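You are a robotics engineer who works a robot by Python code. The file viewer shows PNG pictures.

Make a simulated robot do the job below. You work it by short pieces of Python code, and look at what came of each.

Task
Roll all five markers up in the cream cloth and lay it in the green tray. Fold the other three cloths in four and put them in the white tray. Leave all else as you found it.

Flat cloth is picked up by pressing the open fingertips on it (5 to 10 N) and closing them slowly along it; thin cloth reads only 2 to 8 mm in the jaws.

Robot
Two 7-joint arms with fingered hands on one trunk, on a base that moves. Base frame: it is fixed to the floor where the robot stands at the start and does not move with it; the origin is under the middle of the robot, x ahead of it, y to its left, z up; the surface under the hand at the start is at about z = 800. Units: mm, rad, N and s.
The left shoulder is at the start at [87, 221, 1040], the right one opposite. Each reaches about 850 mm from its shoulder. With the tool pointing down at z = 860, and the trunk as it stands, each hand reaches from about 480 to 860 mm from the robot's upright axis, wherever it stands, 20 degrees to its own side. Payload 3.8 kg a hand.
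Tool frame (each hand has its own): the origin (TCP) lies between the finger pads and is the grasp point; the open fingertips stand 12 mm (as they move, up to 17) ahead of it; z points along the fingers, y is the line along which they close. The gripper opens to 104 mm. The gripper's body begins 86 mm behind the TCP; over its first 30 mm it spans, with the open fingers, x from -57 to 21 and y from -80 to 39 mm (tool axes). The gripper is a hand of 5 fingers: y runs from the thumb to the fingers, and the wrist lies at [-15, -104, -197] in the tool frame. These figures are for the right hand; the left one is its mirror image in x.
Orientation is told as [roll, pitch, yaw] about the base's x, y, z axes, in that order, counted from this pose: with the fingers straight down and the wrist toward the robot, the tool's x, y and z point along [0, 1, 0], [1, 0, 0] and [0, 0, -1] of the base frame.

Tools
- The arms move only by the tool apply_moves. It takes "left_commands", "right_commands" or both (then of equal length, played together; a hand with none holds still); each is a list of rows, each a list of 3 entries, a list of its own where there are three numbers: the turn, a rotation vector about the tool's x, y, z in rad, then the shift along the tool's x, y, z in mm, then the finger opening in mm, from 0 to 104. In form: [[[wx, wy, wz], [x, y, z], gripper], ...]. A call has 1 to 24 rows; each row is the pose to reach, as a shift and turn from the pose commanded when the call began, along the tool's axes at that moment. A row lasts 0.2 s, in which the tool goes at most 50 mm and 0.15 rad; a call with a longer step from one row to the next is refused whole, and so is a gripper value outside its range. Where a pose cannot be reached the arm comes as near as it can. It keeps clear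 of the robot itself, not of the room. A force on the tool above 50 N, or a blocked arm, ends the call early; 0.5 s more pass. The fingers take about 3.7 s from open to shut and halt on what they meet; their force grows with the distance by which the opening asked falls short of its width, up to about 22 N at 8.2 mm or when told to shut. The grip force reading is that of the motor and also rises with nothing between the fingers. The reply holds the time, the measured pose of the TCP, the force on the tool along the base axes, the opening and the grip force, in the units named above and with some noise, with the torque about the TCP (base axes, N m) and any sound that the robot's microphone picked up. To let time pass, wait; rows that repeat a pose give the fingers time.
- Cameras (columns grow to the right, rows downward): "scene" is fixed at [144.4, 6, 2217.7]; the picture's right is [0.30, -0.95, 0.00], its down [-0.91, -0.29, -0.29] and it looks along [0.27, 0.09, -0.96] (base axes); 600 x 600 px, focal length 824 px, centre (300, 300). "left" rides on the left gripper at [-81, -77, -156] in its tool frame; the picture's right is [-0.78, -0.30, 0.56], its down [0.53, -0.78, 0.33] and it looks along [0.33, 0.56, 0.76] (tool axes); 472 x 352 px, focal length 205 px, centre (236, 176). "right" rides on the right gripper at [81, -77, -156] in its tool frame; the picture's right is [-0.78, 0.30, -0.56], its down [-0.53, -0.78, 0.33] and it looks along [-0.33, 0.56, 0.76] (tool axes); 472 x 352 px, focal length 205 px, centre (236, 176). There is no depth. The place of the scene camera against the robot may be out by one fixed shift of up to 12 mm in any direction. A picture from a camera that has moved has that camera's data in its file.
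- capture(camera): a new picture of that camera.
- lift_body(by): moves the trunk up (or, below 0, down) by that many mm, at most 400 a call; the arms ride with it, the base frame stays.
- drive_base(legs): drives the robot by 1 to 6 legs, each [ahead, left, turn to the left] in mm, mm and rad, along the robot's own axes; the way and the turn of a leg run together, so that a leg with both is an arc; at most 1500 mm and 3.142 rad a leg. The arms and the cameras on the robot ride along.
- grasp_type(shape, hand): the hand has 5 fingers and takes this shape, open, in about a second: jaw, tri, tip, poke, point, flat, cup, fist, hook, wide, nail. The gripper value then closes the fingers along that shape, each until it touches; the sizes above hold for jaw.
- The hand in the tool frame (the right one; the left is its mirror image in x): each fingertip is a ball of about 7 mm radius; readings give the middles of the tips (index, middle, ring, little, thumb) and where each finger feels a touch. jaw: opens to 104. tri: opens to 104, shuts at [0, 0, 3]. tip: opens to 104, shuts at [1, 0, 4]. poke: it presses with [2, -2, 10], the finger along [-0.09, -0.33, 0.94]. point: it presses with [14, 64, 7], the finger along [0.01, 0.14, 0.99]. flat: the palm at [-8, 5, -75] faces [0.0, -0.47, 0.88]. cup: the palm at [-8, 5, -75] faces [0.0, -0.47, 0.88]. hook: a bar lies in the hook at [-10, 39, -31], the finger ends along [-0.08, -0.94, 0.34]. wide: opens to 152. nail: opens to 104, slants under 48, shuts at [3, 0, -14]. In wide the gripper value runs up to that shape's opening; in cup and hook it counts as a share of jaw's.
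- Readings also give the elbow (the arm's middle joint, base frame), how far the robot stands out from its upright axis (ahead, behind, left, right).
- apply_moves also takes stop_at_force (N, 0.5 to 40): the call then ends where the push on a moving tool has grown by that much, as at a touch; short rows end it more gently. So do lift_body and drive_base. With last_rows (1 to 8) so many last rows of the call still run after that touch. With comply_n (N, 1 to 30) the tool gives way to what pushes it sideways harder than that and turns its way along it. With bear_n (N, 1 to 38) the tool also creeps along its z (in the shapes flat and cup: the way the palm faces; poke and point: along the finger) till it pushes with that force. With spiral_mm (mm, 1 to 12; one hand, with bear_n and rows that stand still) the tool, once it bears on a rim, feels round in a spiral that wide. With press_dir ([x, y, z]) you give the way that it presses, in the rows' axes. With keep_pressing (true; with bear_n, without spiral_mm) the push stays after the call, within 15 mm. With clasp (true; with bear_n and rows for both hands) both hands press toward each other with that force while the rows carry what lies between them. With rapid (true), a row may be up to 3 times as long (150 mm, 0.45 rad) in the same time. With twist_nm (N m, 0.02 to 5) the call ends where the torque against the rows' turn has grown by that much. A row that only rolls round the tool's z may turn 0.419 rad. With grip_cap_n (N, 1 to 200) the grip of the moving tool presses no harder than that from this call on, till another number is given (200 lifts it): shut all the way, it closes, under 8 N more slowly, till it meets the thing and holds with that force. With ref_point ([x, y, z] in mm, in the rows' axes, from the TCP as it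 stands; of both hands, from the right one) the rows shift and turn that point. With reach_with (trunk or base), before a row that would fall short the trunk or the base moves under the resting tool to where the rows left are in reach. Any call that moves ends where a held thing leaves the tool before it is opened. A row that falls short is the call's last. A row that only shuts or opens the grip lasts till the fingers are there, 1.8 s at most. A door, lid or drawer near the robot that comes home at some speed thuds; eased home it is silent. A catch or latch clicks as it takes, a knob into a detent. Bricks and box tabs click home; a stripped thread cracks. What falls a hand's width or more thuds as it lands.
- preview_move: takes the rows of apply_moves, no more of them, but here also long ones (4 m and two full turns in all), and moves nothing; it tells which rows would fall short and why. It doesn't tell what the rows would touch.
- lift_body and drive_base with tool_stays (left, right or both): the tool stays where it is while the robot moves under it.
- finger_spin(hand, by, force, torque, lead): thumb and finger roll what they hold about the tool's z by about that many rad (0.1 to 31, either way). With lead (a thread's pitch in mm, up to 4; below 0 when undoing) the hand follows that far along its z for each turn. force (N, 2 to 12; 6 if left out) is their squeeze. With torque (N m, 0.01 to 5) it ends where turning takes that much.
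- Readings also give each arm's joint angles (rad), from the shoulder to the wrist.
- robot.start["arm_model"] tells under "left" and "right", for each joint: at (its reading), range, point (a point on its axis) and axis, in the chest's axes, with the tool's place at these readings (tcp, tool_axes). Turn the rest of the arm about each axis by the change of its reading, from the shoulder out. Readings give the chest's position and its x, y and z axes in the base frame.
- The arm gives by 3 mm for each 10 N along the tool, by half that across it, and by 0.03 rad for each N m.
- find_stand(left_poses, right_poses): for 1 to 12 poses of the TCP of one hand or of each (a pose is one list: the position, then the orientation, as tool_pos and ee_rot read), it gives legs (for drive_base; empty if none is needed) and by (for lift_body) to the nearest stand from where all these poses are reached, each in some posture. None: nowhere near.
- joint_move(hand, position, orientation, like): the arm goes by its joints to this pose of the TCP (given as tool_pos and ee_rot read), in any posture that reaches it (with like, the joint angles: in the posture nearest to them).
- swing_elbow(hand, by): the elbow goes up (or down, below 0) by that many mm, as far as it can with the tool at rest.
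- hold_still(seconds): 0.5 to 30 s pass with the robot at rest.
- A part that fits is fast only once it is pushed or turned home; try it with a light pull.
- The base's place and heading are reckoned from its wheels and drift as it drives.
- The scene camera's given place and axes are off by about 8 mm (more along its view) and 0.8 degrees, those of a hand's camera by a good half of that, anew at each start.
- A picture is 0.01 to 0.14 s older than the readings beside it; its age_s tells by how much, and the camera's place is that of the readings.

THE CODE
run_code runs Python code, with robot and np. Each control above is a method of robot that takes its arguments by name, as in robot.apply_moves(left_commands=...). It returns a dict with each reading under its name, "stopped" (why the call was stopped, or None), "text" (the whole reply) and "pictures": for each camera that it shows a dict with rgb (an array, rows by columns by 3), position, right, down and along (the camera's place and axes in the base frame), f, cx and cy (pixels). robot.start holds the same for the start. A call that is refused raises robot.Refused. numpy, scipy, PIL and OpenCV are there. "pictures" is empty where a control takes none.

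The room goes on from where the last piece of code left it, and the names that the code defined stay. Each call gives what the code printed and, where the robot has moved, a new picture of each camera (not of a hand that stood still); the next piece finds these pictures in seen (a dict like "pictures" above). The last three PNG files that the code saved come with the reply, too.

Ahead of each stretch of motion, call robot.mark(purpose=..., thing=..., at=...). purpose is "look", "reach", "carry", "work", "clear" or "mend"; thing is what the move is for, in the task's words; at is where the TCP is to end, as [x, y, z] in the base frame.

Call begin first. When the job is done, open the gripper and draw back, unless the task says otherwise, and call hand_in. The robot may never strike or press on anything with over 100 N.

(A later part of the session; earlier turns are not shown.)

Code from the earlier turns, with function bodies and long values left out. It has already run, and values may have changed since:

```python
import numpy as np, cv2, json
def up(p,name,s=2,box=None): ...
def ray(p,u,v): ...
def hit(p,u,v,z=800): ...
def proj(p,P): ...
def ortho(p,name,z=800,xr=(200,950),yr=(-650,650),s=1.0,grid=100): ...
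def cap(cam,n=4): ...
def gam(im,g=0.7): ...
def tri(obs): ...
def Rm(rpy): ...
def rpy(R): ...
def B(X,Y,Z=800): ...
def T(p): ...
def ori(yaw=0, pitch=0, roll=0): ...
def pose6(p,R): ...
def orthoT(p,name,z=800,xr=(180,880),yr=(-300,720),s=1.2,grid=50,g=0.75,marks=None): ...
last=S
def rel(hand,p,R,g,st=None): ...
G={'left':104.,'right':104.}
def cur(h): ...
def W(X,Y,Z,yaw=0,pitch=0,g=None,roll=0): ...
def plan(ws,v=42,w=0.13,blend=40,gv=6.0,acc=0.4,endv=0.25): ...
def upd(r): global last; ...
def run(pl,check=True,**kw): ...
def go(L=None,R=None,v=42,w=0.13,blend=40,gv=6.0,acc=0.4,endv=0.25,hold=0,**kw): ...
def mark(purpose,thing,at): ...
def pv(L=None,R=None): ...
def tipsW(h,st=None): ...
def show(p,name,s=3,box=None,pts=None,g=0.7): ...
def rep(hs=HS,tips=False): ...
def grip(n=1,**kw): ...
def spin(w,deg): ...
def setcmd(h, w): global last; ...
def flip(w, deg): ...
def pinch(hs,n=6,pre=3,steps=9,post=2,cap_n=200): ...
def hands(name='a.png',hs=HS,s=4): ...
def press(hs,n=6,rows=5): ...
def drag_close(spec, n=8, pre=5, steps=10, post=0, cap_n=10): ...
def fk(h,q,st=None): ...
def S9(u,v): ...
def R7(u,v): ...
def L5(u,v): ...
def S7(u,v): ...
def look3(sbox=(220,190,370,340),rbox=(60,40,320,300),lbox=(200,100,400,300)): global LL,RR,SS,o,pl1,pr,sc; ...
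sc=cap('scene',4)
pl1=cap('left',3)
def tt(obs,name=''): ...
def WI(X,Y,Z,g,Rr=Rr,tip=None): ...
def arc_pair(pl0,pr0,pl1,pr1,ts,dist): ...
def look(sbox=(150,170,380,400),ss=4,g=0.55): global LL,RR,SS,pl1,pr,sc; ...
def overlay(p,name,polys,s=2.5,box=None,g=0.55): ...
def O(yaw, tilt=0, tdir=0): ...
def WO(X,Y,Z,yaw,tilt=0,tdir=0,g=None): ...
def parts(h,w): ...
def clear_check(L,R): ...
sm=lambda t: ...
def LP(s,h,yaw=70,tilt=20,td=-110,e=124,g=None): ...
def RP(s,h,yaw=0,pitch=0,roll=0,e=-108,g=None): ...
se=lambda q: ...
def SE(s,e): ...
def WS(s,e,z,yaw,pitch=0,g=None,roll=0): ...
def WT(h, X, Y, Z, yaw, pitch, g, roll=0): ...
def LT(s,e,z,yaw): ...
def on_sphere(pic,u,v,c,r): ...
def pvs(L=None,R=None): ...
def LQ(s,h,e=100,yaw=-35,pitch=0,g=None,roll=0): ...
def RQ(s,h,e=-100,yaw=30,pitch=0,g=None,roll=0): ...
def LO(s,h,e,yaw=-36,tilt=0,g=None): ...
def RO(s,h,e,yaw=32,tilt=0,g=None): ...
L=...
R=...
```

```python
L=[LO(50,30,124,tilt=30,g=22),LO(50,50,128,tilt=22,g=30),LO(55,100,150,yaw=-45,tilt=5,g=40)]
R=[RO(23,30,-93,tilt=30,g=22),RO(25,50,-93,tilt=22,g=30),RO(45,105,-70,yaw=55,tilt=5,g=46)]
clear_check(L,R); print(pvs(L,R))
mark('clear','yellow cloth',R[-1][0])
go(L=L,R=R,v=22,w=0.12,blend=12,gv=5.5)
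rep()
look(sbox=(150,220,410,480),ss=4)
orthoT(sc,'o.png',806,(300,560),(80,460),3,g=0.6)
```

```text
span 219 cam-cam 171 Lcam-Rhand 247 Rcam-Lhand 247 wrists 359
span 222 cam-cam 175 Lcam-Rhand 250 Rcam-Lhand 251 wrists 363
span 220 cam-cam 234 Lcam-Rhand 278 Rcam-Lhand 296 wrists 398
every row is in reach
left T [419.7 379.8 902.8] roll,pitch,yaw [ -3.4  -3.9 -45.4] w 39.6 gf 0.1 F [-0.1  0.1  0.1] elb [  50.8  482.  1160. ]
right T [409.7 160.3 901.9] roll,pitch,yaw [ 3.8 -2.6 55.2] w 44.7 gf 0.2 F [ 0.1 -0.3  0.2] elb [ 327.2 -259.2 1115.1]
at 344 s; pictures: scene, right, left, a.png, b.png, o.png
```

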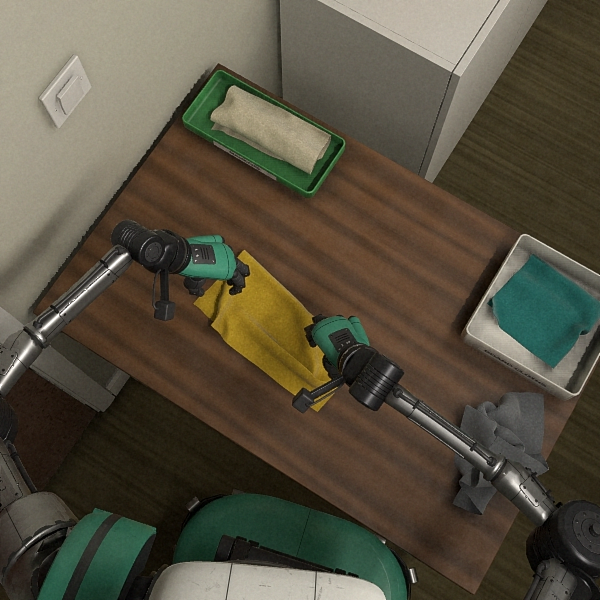

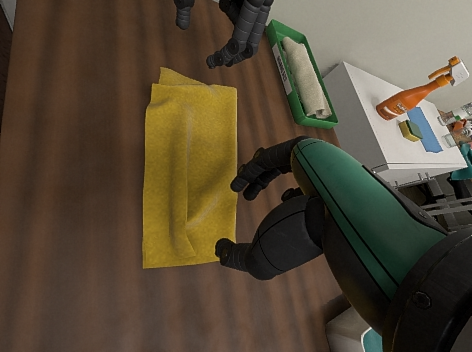

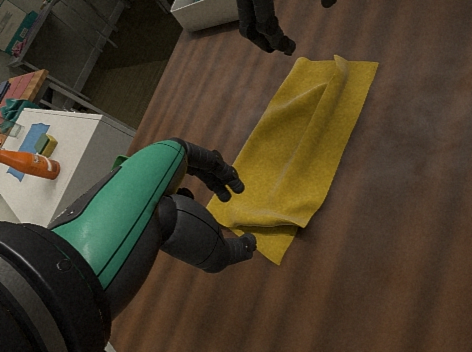

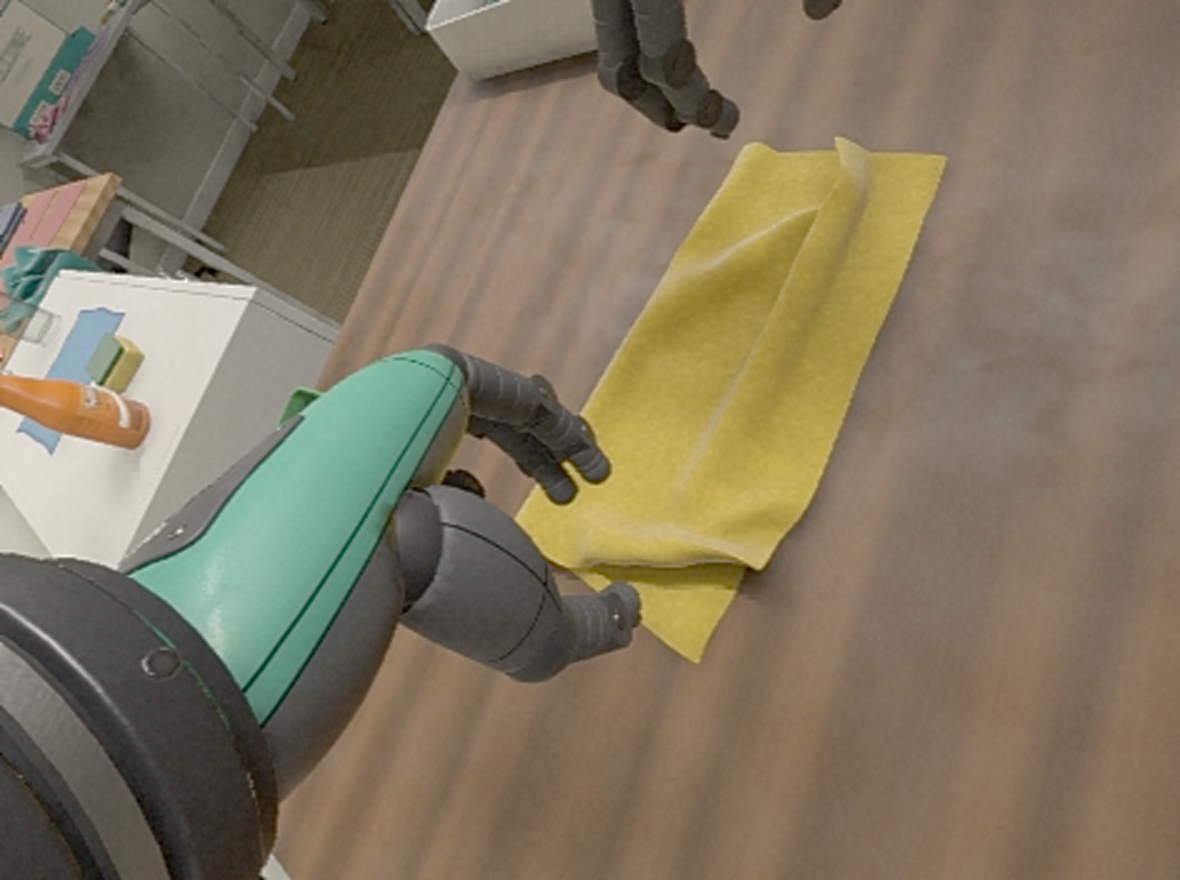

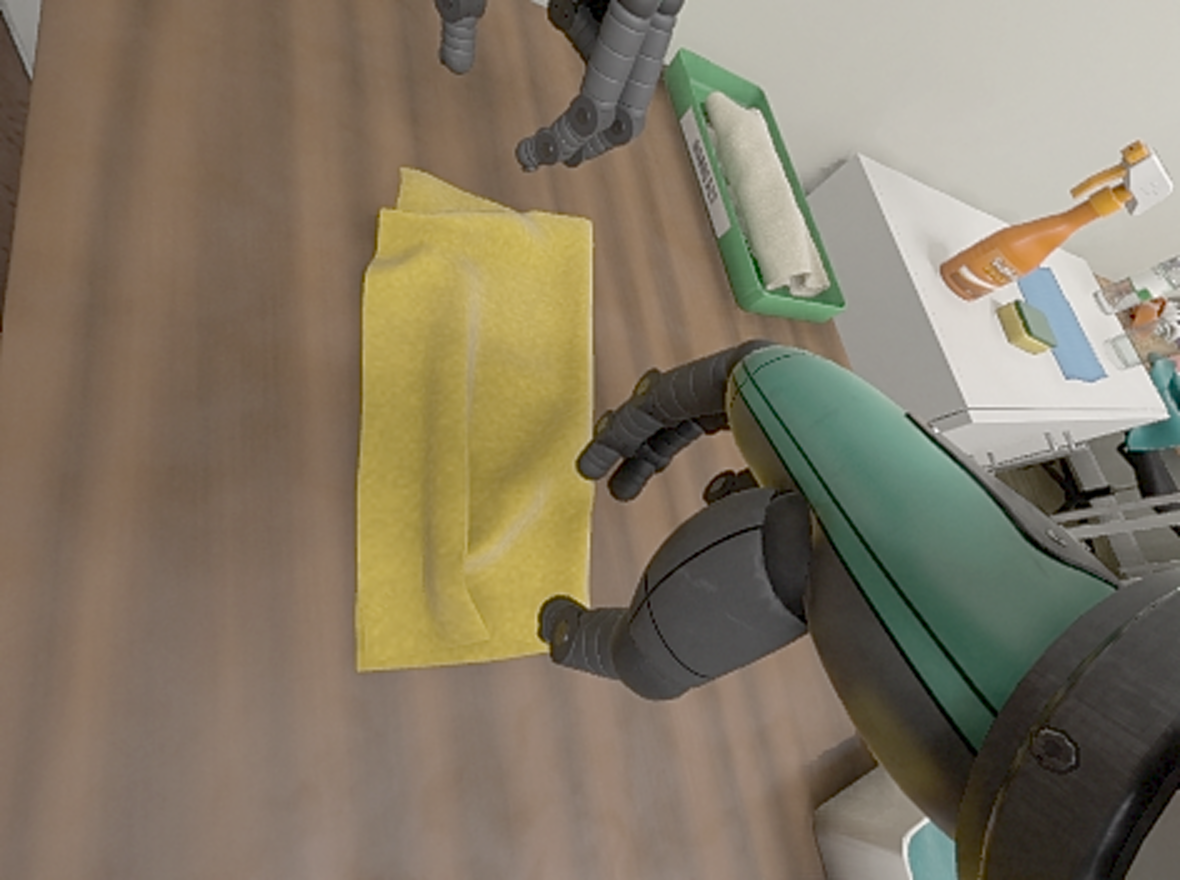

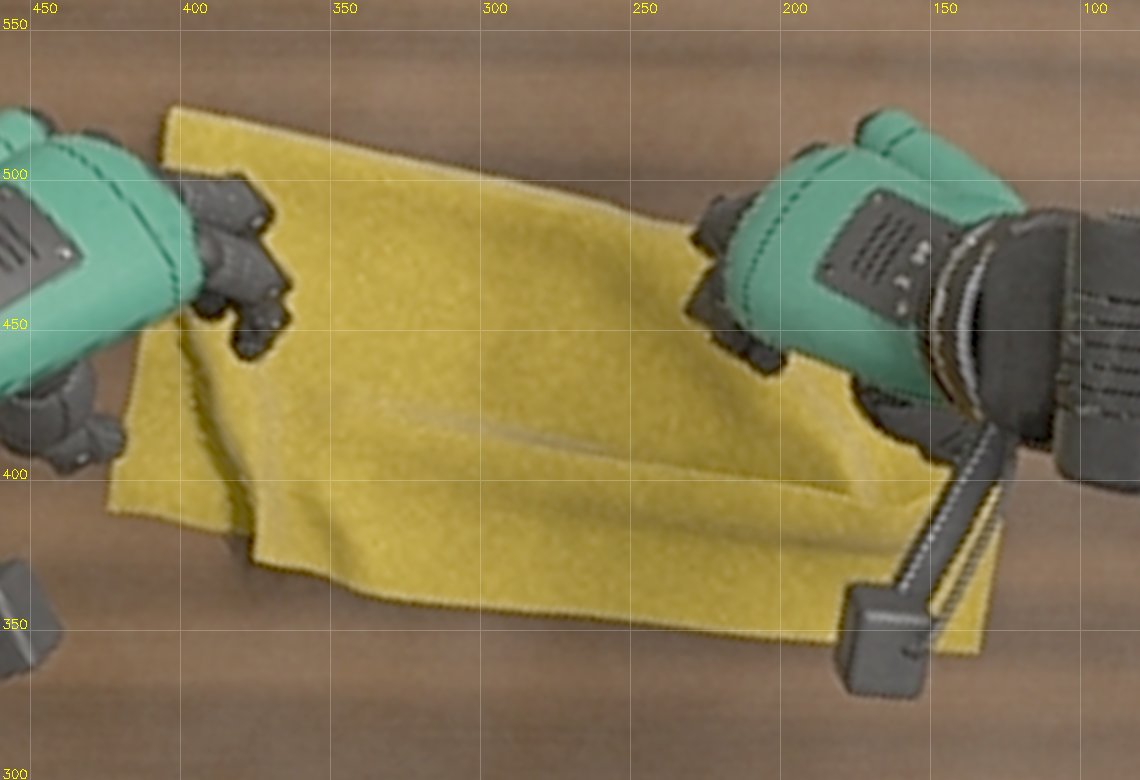

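```python
L=[W(390,440,910,-35,0,44),W(365,480,912,-25,0,48)]
R=[W(418,245,865,76,4,60),W(420,266,820,79,4,62)]
clear_check(L,R); print(pvs(L,R))
mark('reach','yellow cloth',R[-1][0])
go(L=L,R=R,v=28,w=0.12,blend=25)
rep()
look(sbox=(150,220,410,480),ss=4)
```

```text
span 202 cam-cam 247 Lcam-Rhand 285 Rcam-Lhand 288 wrists 399
span 239 cam-cam 270 Lcam-Rhand 318 Rcam-Lhand 293 wrists 424
every row is in reach
left T [364.2 479.6 911. ] roll,pitch,yaw [ -0.1   0.1 -24.8] w 47.4 gf 0.1 F [-0.1 -0.3  0.2] elb [ -37.7  508.8 1207.1]
right T [419.7 265.1 819.4] roll,pitch,yaw [-0.1  3.8 78.5] w 59.7 gf 0.0 F [ 0.3 -0.5  0.9] elb [ 316.1 -155.7 1097.9]
at 346 s; pictures: scene, right, left, a.png, b.png, o.png
```

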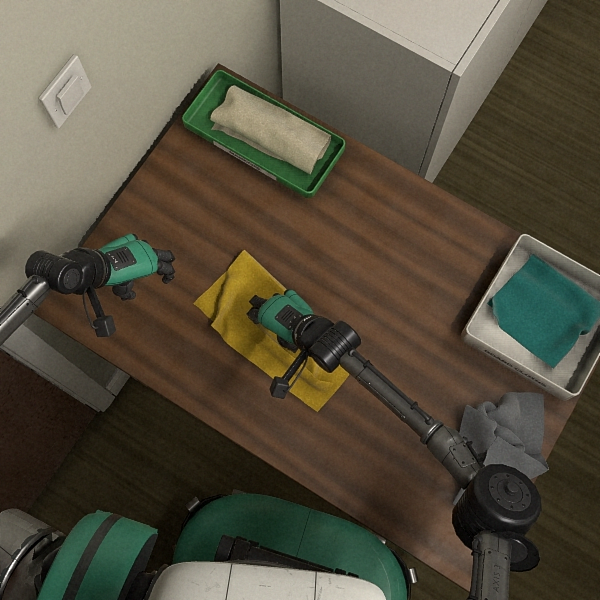

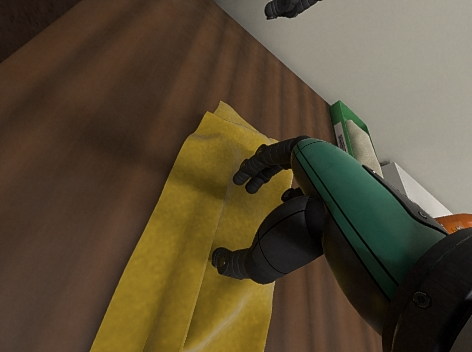

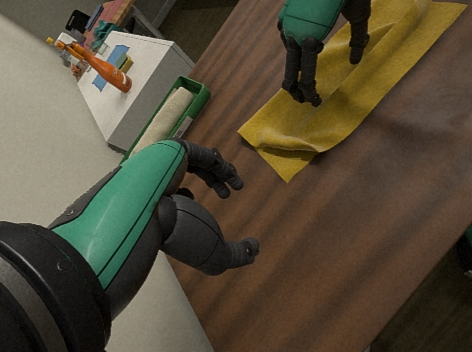

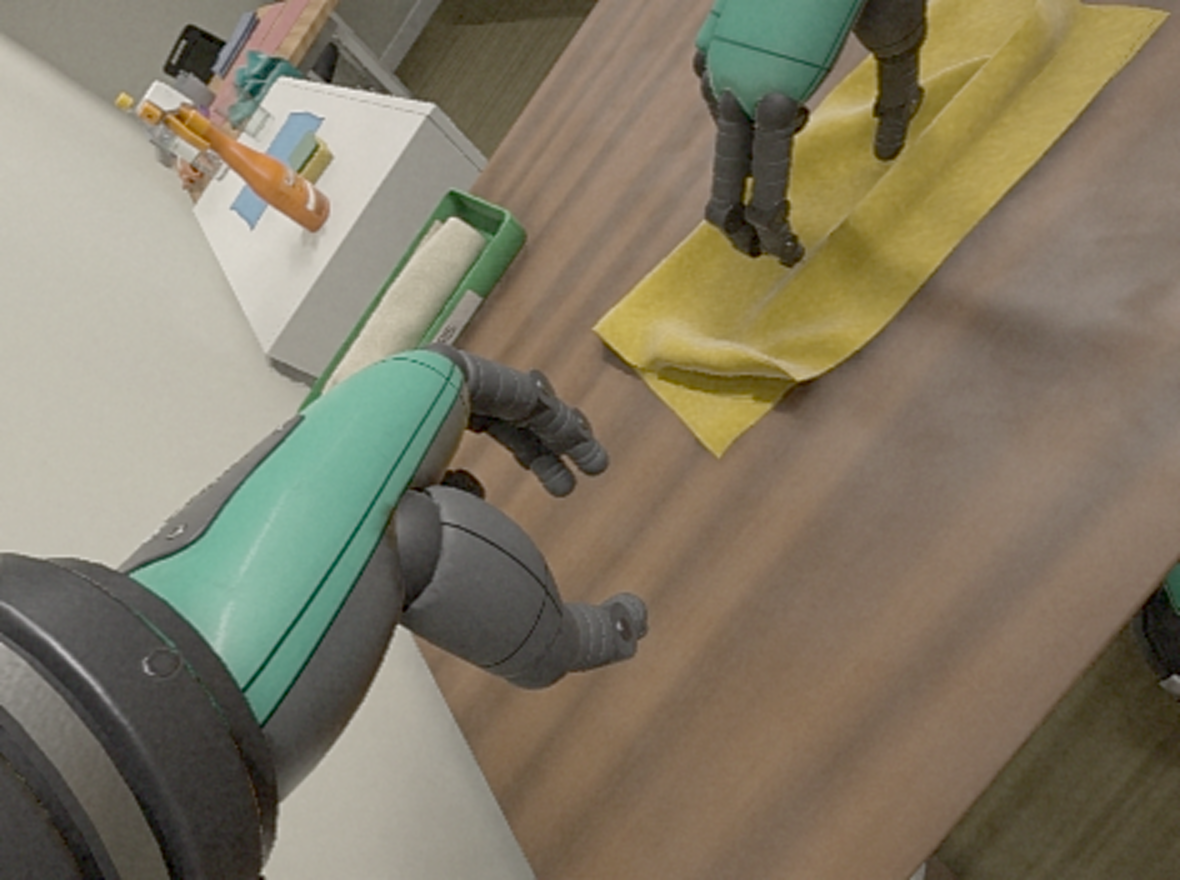

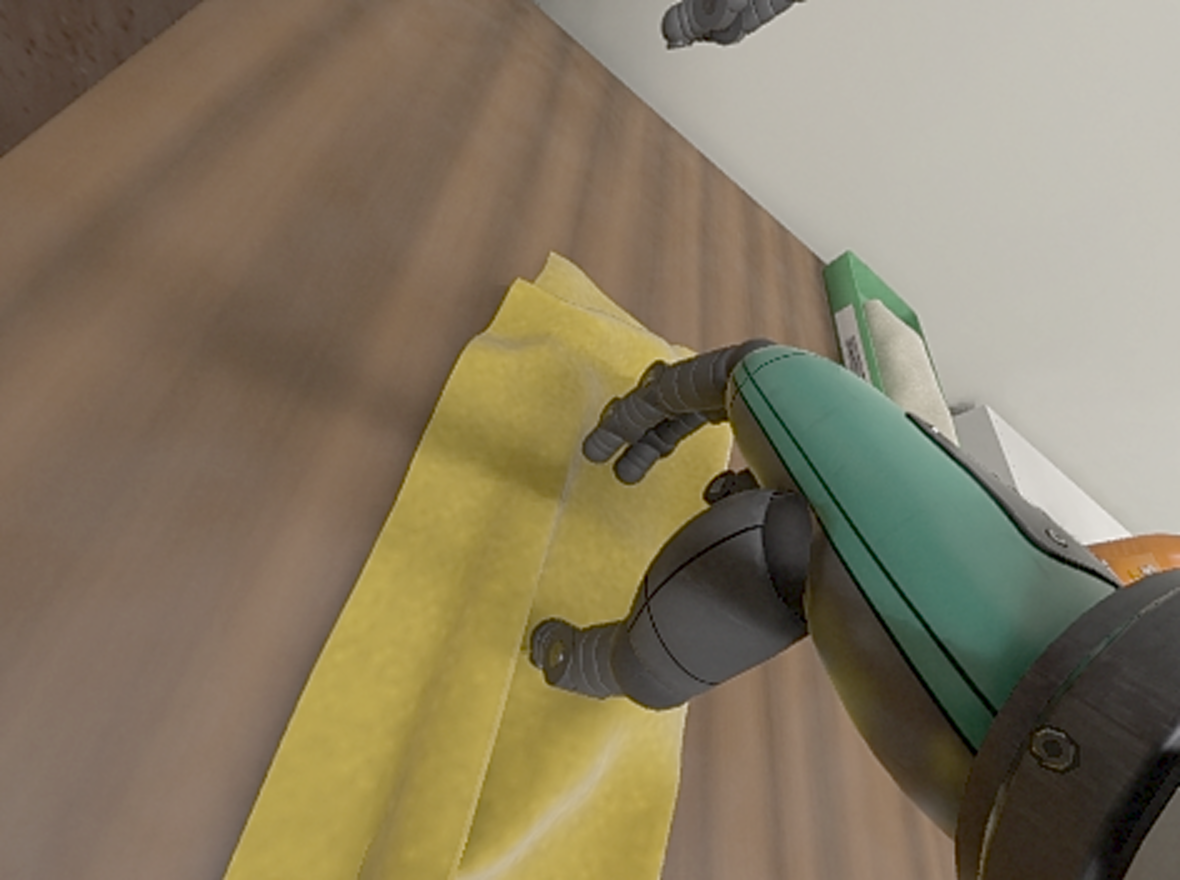

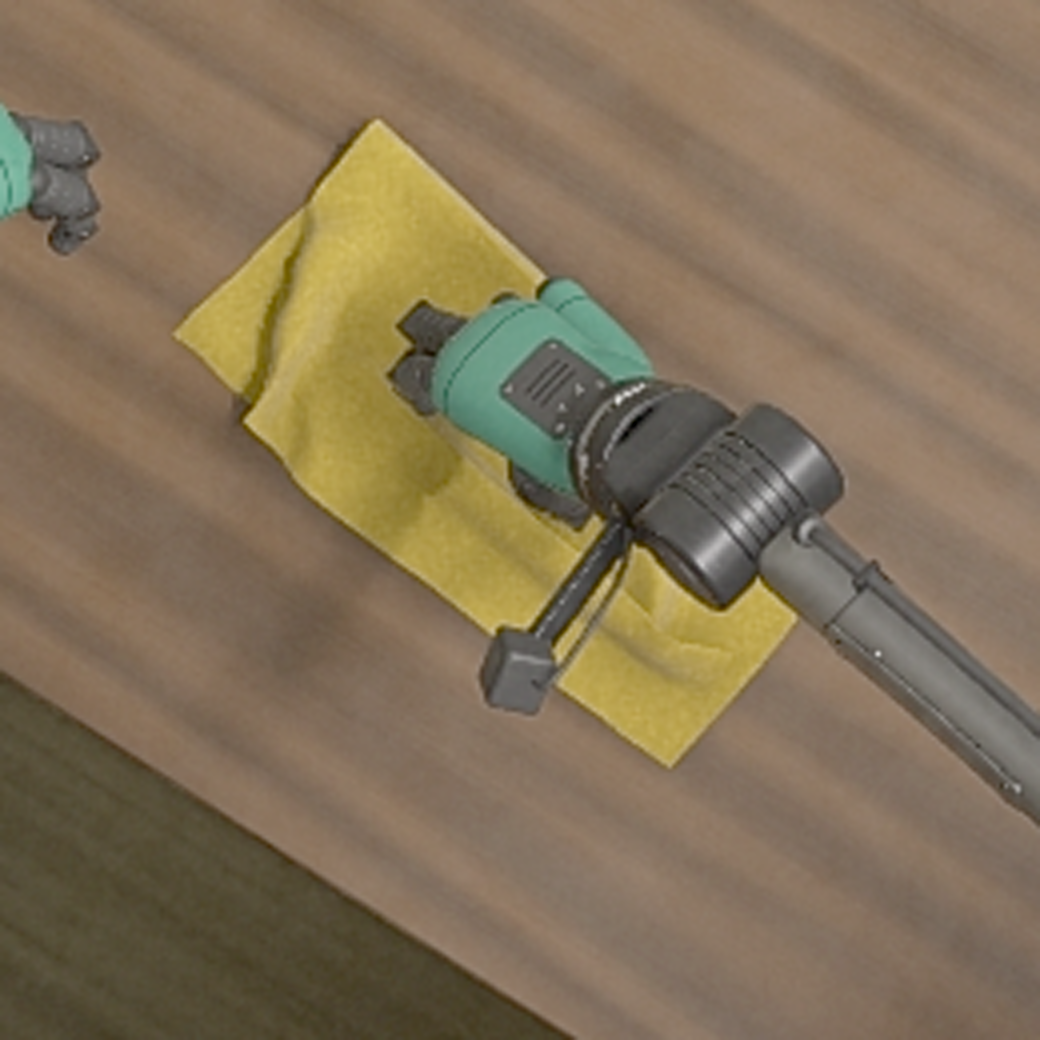

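```python
show(pl1,'o.png',10,(230,115,340,195),None,g=0.55)
drag_close({'right':(0,4)},n=8,pre=5,steps=16,post=3,cap_n=14)
rep(('right',),True)
o=hands('a.png')
```

```text
right T [421.8 271.4 808.3] roll,pitch,yaw [-0.1  4.3 78.9] w 6.0 gf 14.3 F [ 1.5 -0.   8.4] elb [ 310.4 -146.  1093.1]
  tips [[7.7, 7.0, 1.7], [-9.0, 4.4, 1.3], [-25.5, -3.4, -66.2], [-37.1, -5.9, -70.4], [0.4, -0.6, -1.4]] []
at 354 s; pictures: scene, right, o.png, a.png
```

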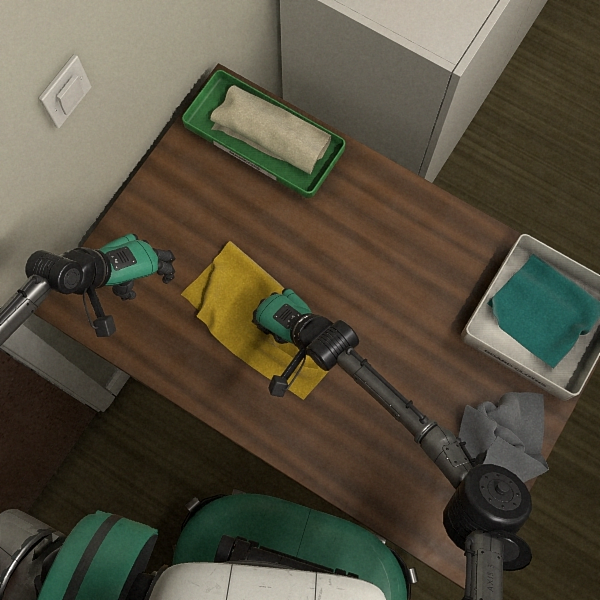

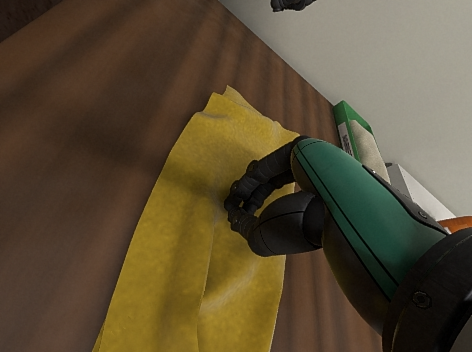

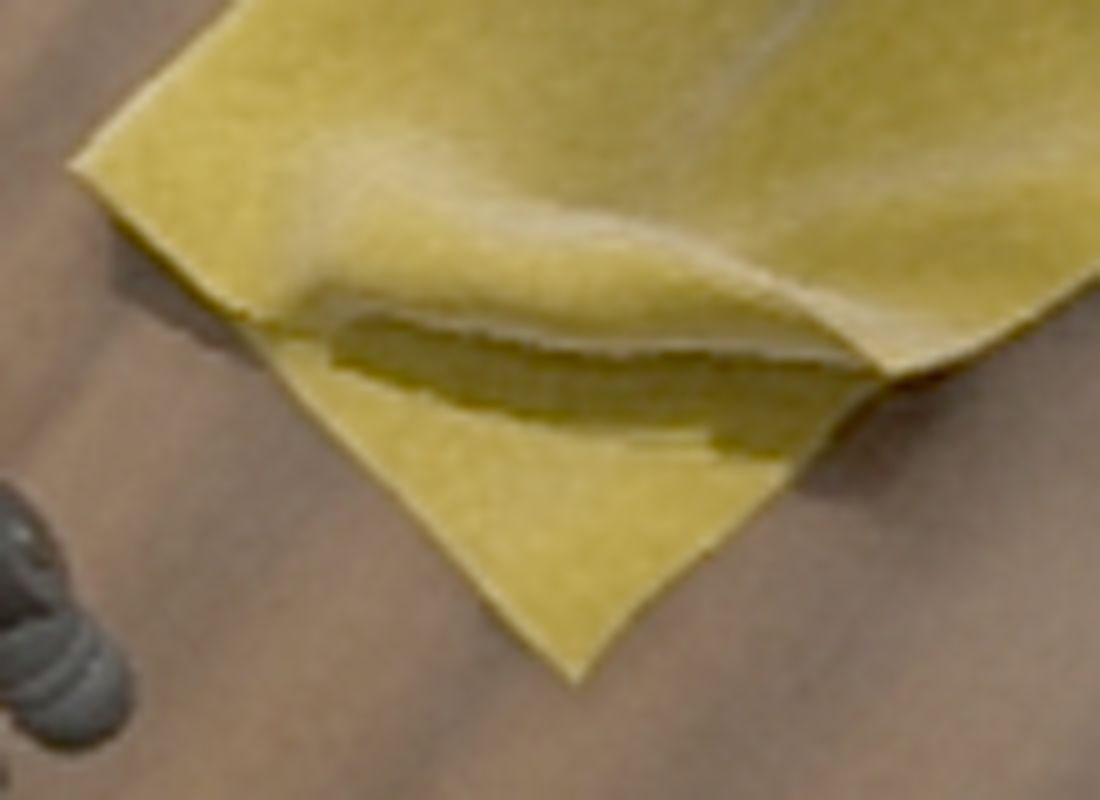

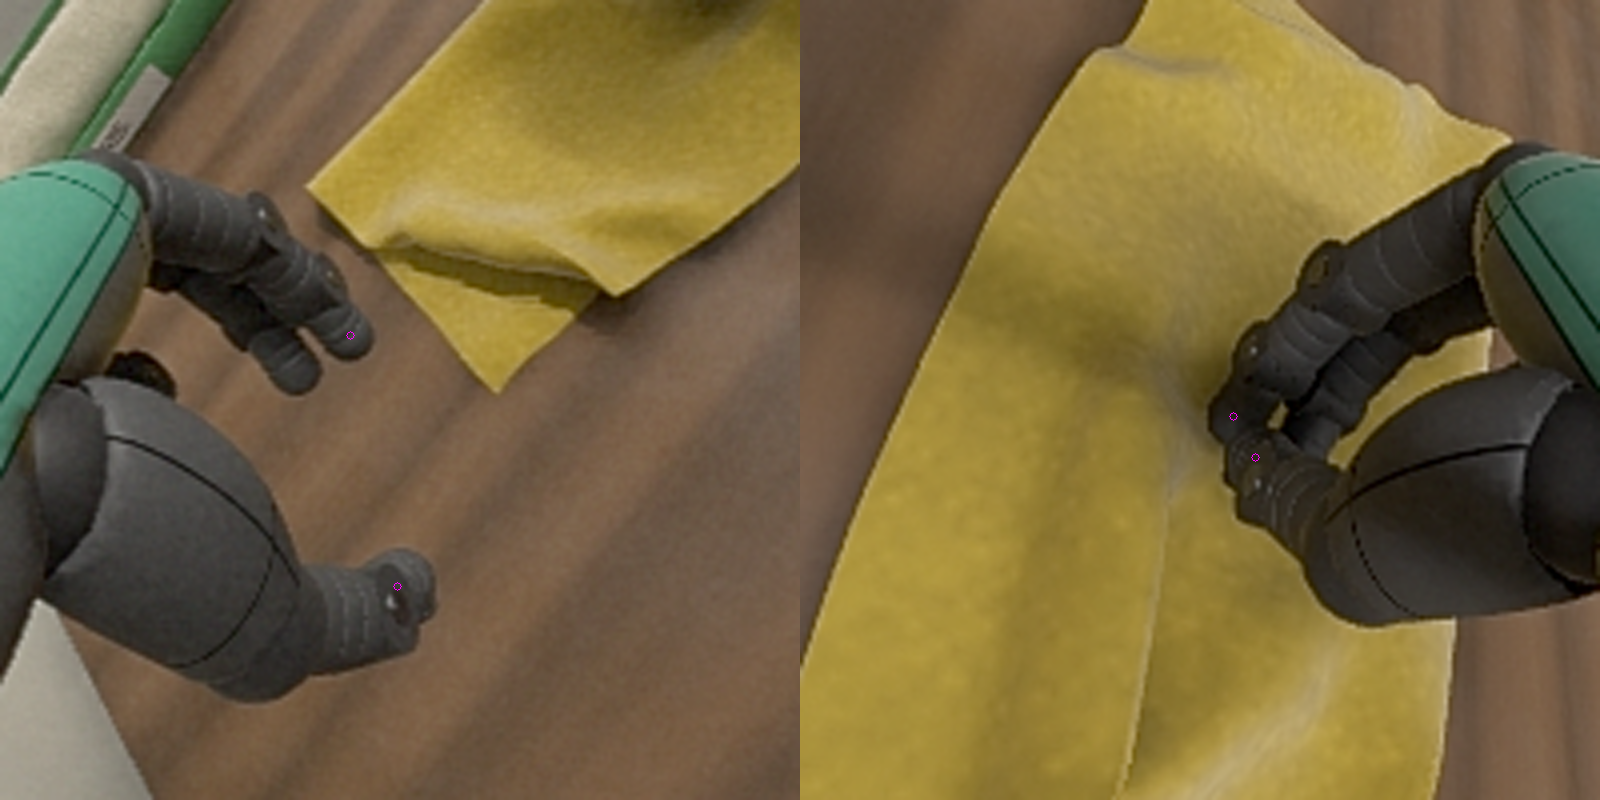

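```python
sc=cap('scene',4)
orthoT(sc,'o.png',806,(300,560),(100,480),3,g=0.6)
```

```text
at 354 s; pictures: o.png
```

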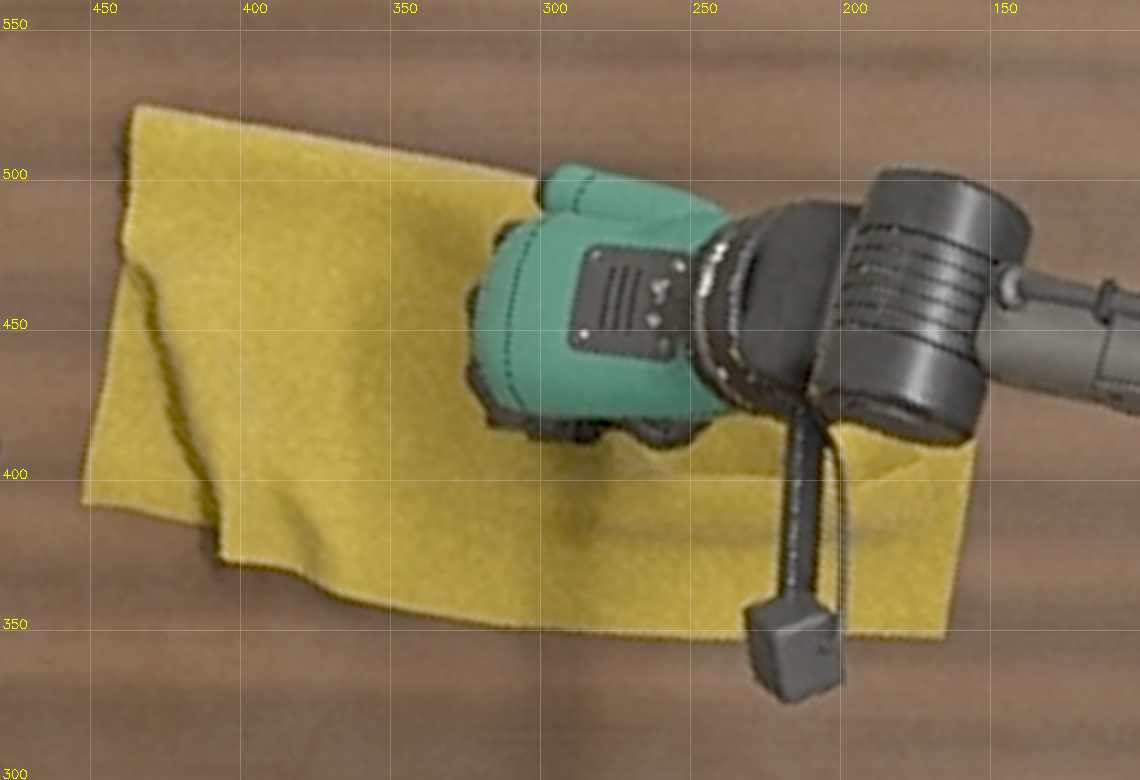

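```python
R=[W(422,272,821,80,3,6),W(426,288,824,81,1,40),W(428,296,818,82,0.5,62)]
mark('mend','yellow cloth',R[-1][0])
go(R=R,v=14,w=0.1,blend=8,gv=5.5)
rep(('right',),True)
grip(5,right=G['right'],bear_n=9)
rep(('right',),True); print([T(t) for t in tipsW('right')[[0,1,4]]]); print(last['right_ft_torque'], [l for l in last['text'].split('\n') if 'touch' in l])
```

```text
right T [427.4 294.8 814.2] roll,pitch,yaw [ 0.4  0.2 82. ] w 61.5 gf 0.0 F [0.1 0.1 0.4] elb [ 303.1 -101.2 1106.1]
  tips [[9.1, 38.1, 4.5], [-9.1, 38.2, 3.5], [-24.2, -7.1, -55.0], [-36.2, -8.5, -62.3], [-0.3, -39.1, 2.6]] []
right T [427.1 296.7 810.5] roll,pitch,yaw [ 0.3  0.3 82. ] w 62.1 gf 0.1 F [ 0.6 -1.5  9.5] elb [ 299.8  -96.9 1105. ]
  tips [[9.1, 38.1, 4.5], [-9.1, 38.2, 3.5], [-24.2, -7.1, -55.0], [-36.2, -8.5, -62.3], [0.2, -39.9, 2.6]] []
[array([423.4, 335.7, 806.2]), array([441.4, 333.3, 807.1]), array([421.4, 257.2, 807.7])]
[-0.14, 0.06, -0.01] []
at 359 s; pictures: scene, right
```

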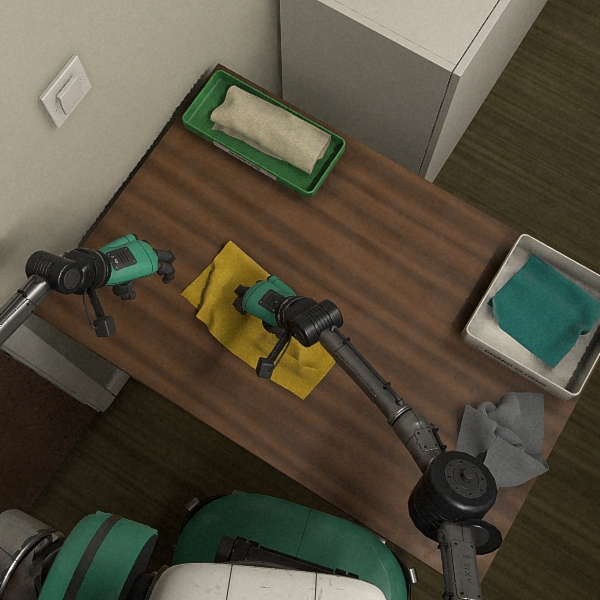

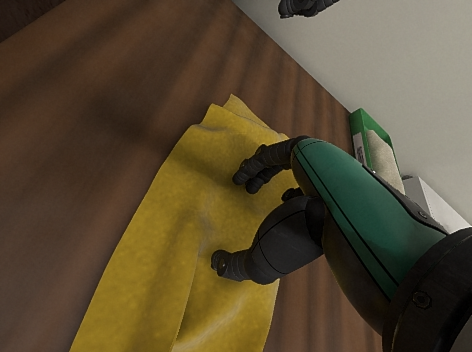

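```python
def close_mid(h='right',rot=0.015,shift=0,n=9,pre=1,steps=16,post=3,cap_n=14,g1=0,part=1.0):
    g0=G[h]; ts=[0]*pre+list(np.linspace(0,part,steps+1)[1:])+[part]*post
    rows=[[[rot,0,0],[0,shift*t,0],float(g0+(g1-g0)*t)] for t in ts]; G[h]=rows[-1][2]
    return upd(robot.apply_moves(**{h+'_commands':rows},bear_n=n,grip_cap_n=cap_n))
close_mid()
rep(('right',),True); print(last['right_ft_torque'])
look(sbox=(150,220,410,480),ss=4)
```

```text
right T [426.8 297.3 808.9] roll,pitch,yaw [ 0.3 -0.1 82.1] w 12.6 gf 13.8 F [0.1 0.9 9. ] elb [ 298.9  -94.4 1105. ]
  tips [[8.2, 11.0, 1.4], [-8.9, 10.8, 2.3], [-24.7, -5.0, -64.9], [-36.3, -4.9, -70.3], [1.2, -5.6, 0.9]] []
[0.06, 0.03, 0.01]
at 365 s; pictures: scene, right, a.png, b.png, o.png
```

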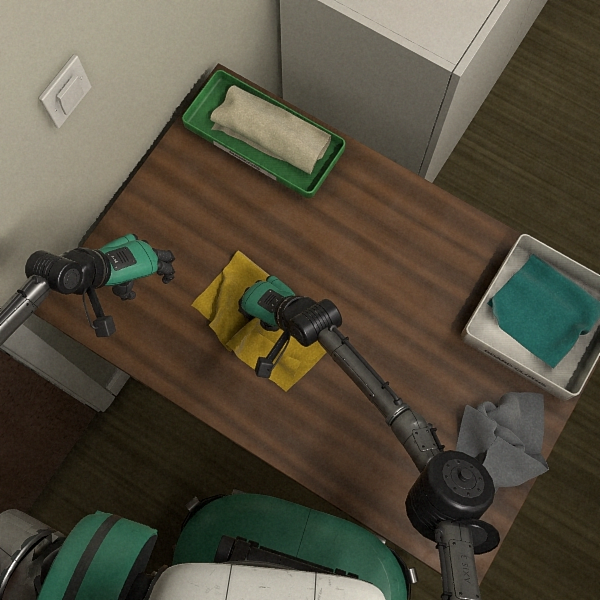

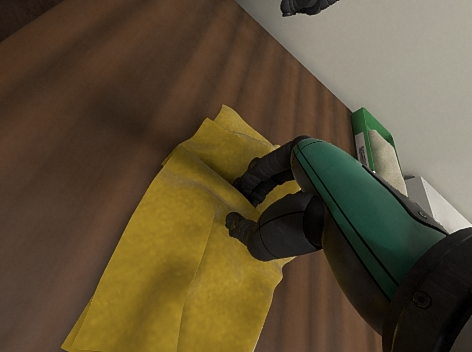

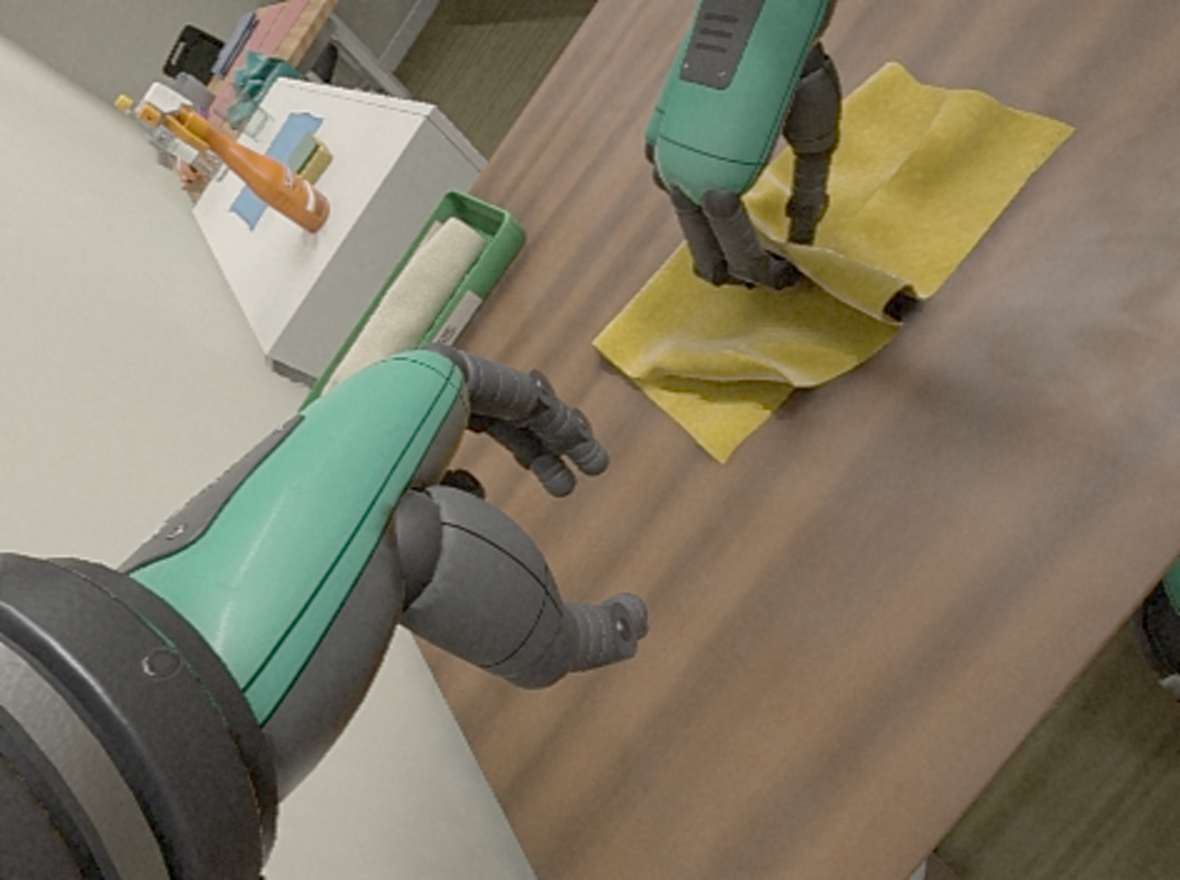

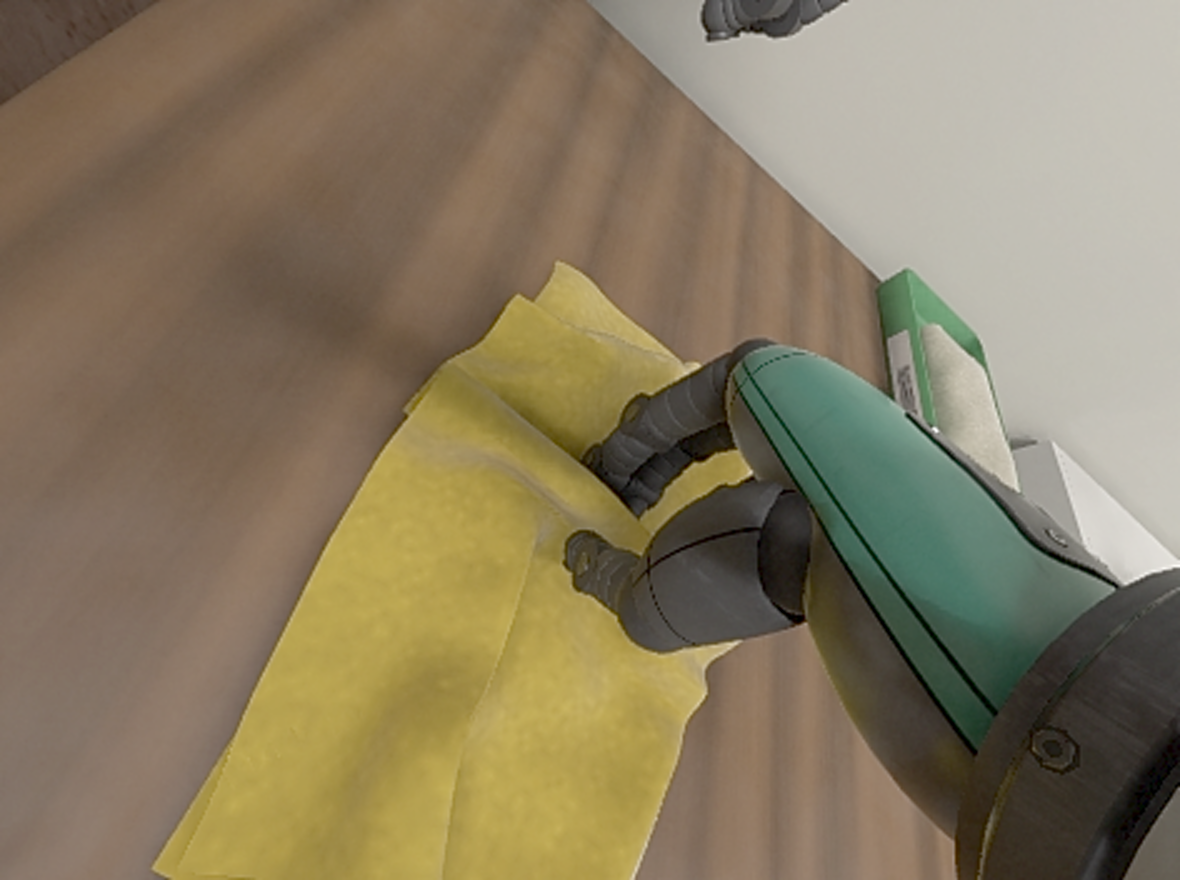

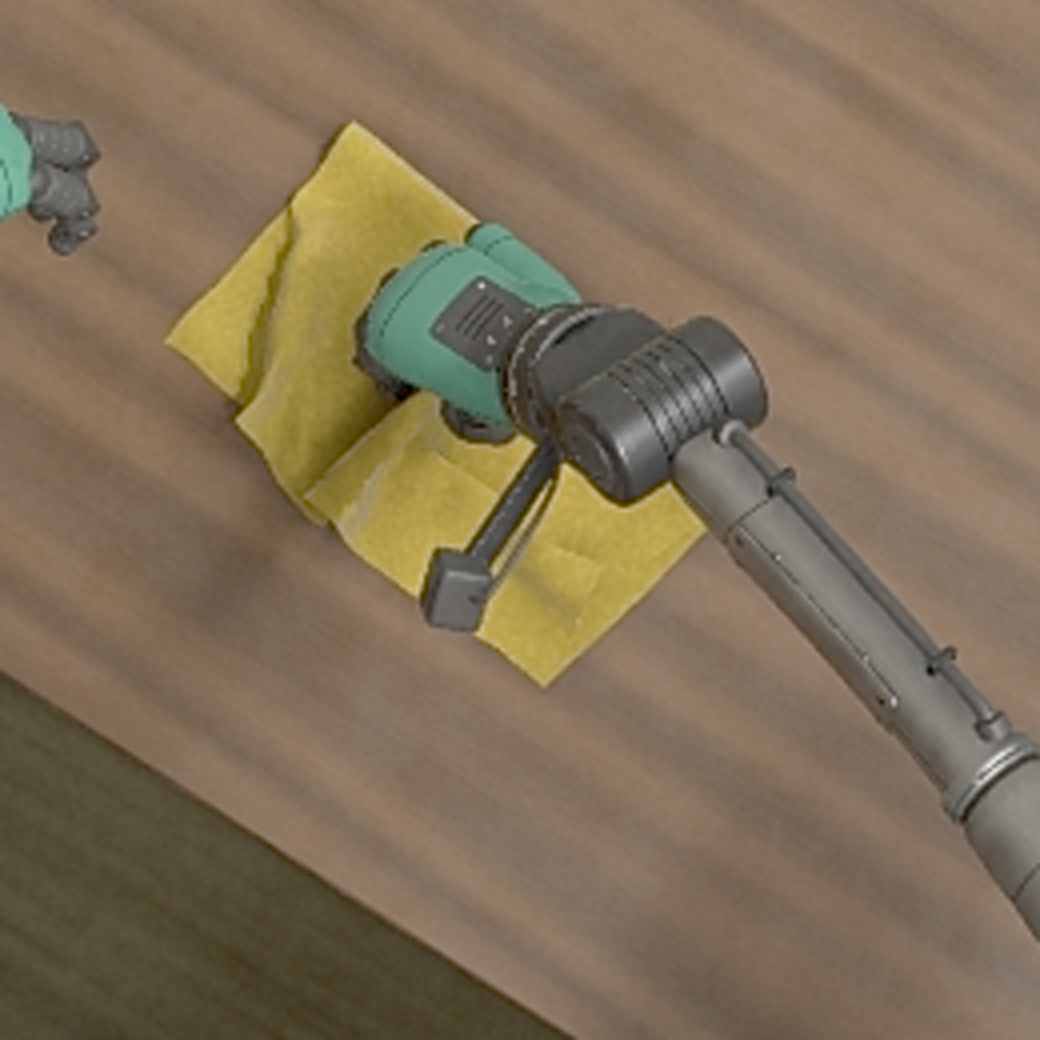

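```python
R=[W(427,297,880,82,1),W(432,294,955,82,2),W(500,250,985,82,3,None,-3)]
mark('work','yellow cloth',R[-1][0])
go(R=R,v=18,w=0.07,blend=25)
rep(('right',),True)
```

```text
right T [500.4 249.8 980.8] roll,pitch,yaw [-2.8  2.3 81.8] w 10.2 gf 14.0 F [ 0.2 -0.3  0.3] elb [ 351.5 -161.  1167.1]
  tips [[8.7, 10.8, 3.4], [-8.7, 9.6, 3.3], [-24.7, -5.0, -64.9], [-36.3, -4.9, -70.3], [1.2, -5.6, 0.9]] []
at 369 s; pictures: scene, right
```

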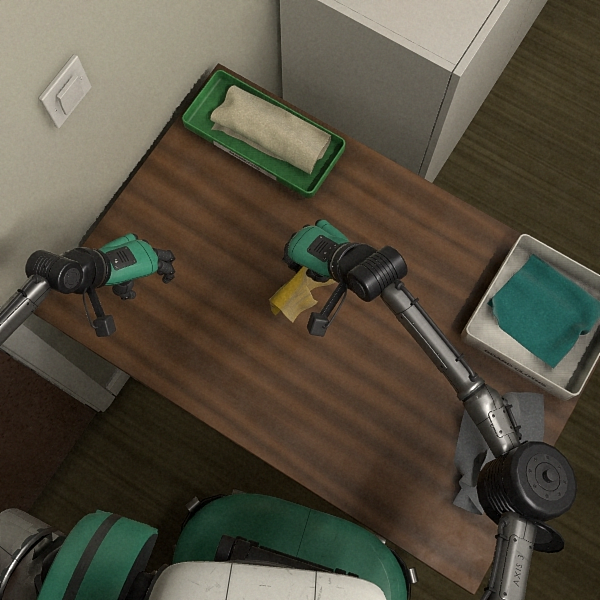

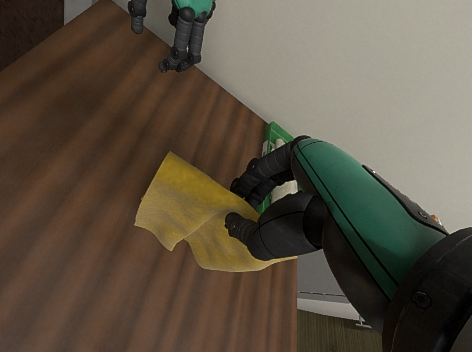

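```python
look(sbox=(200,200,600,420),ss=3)
```

```text
at 369 s; pictures: a.png, b.png, o.png
```

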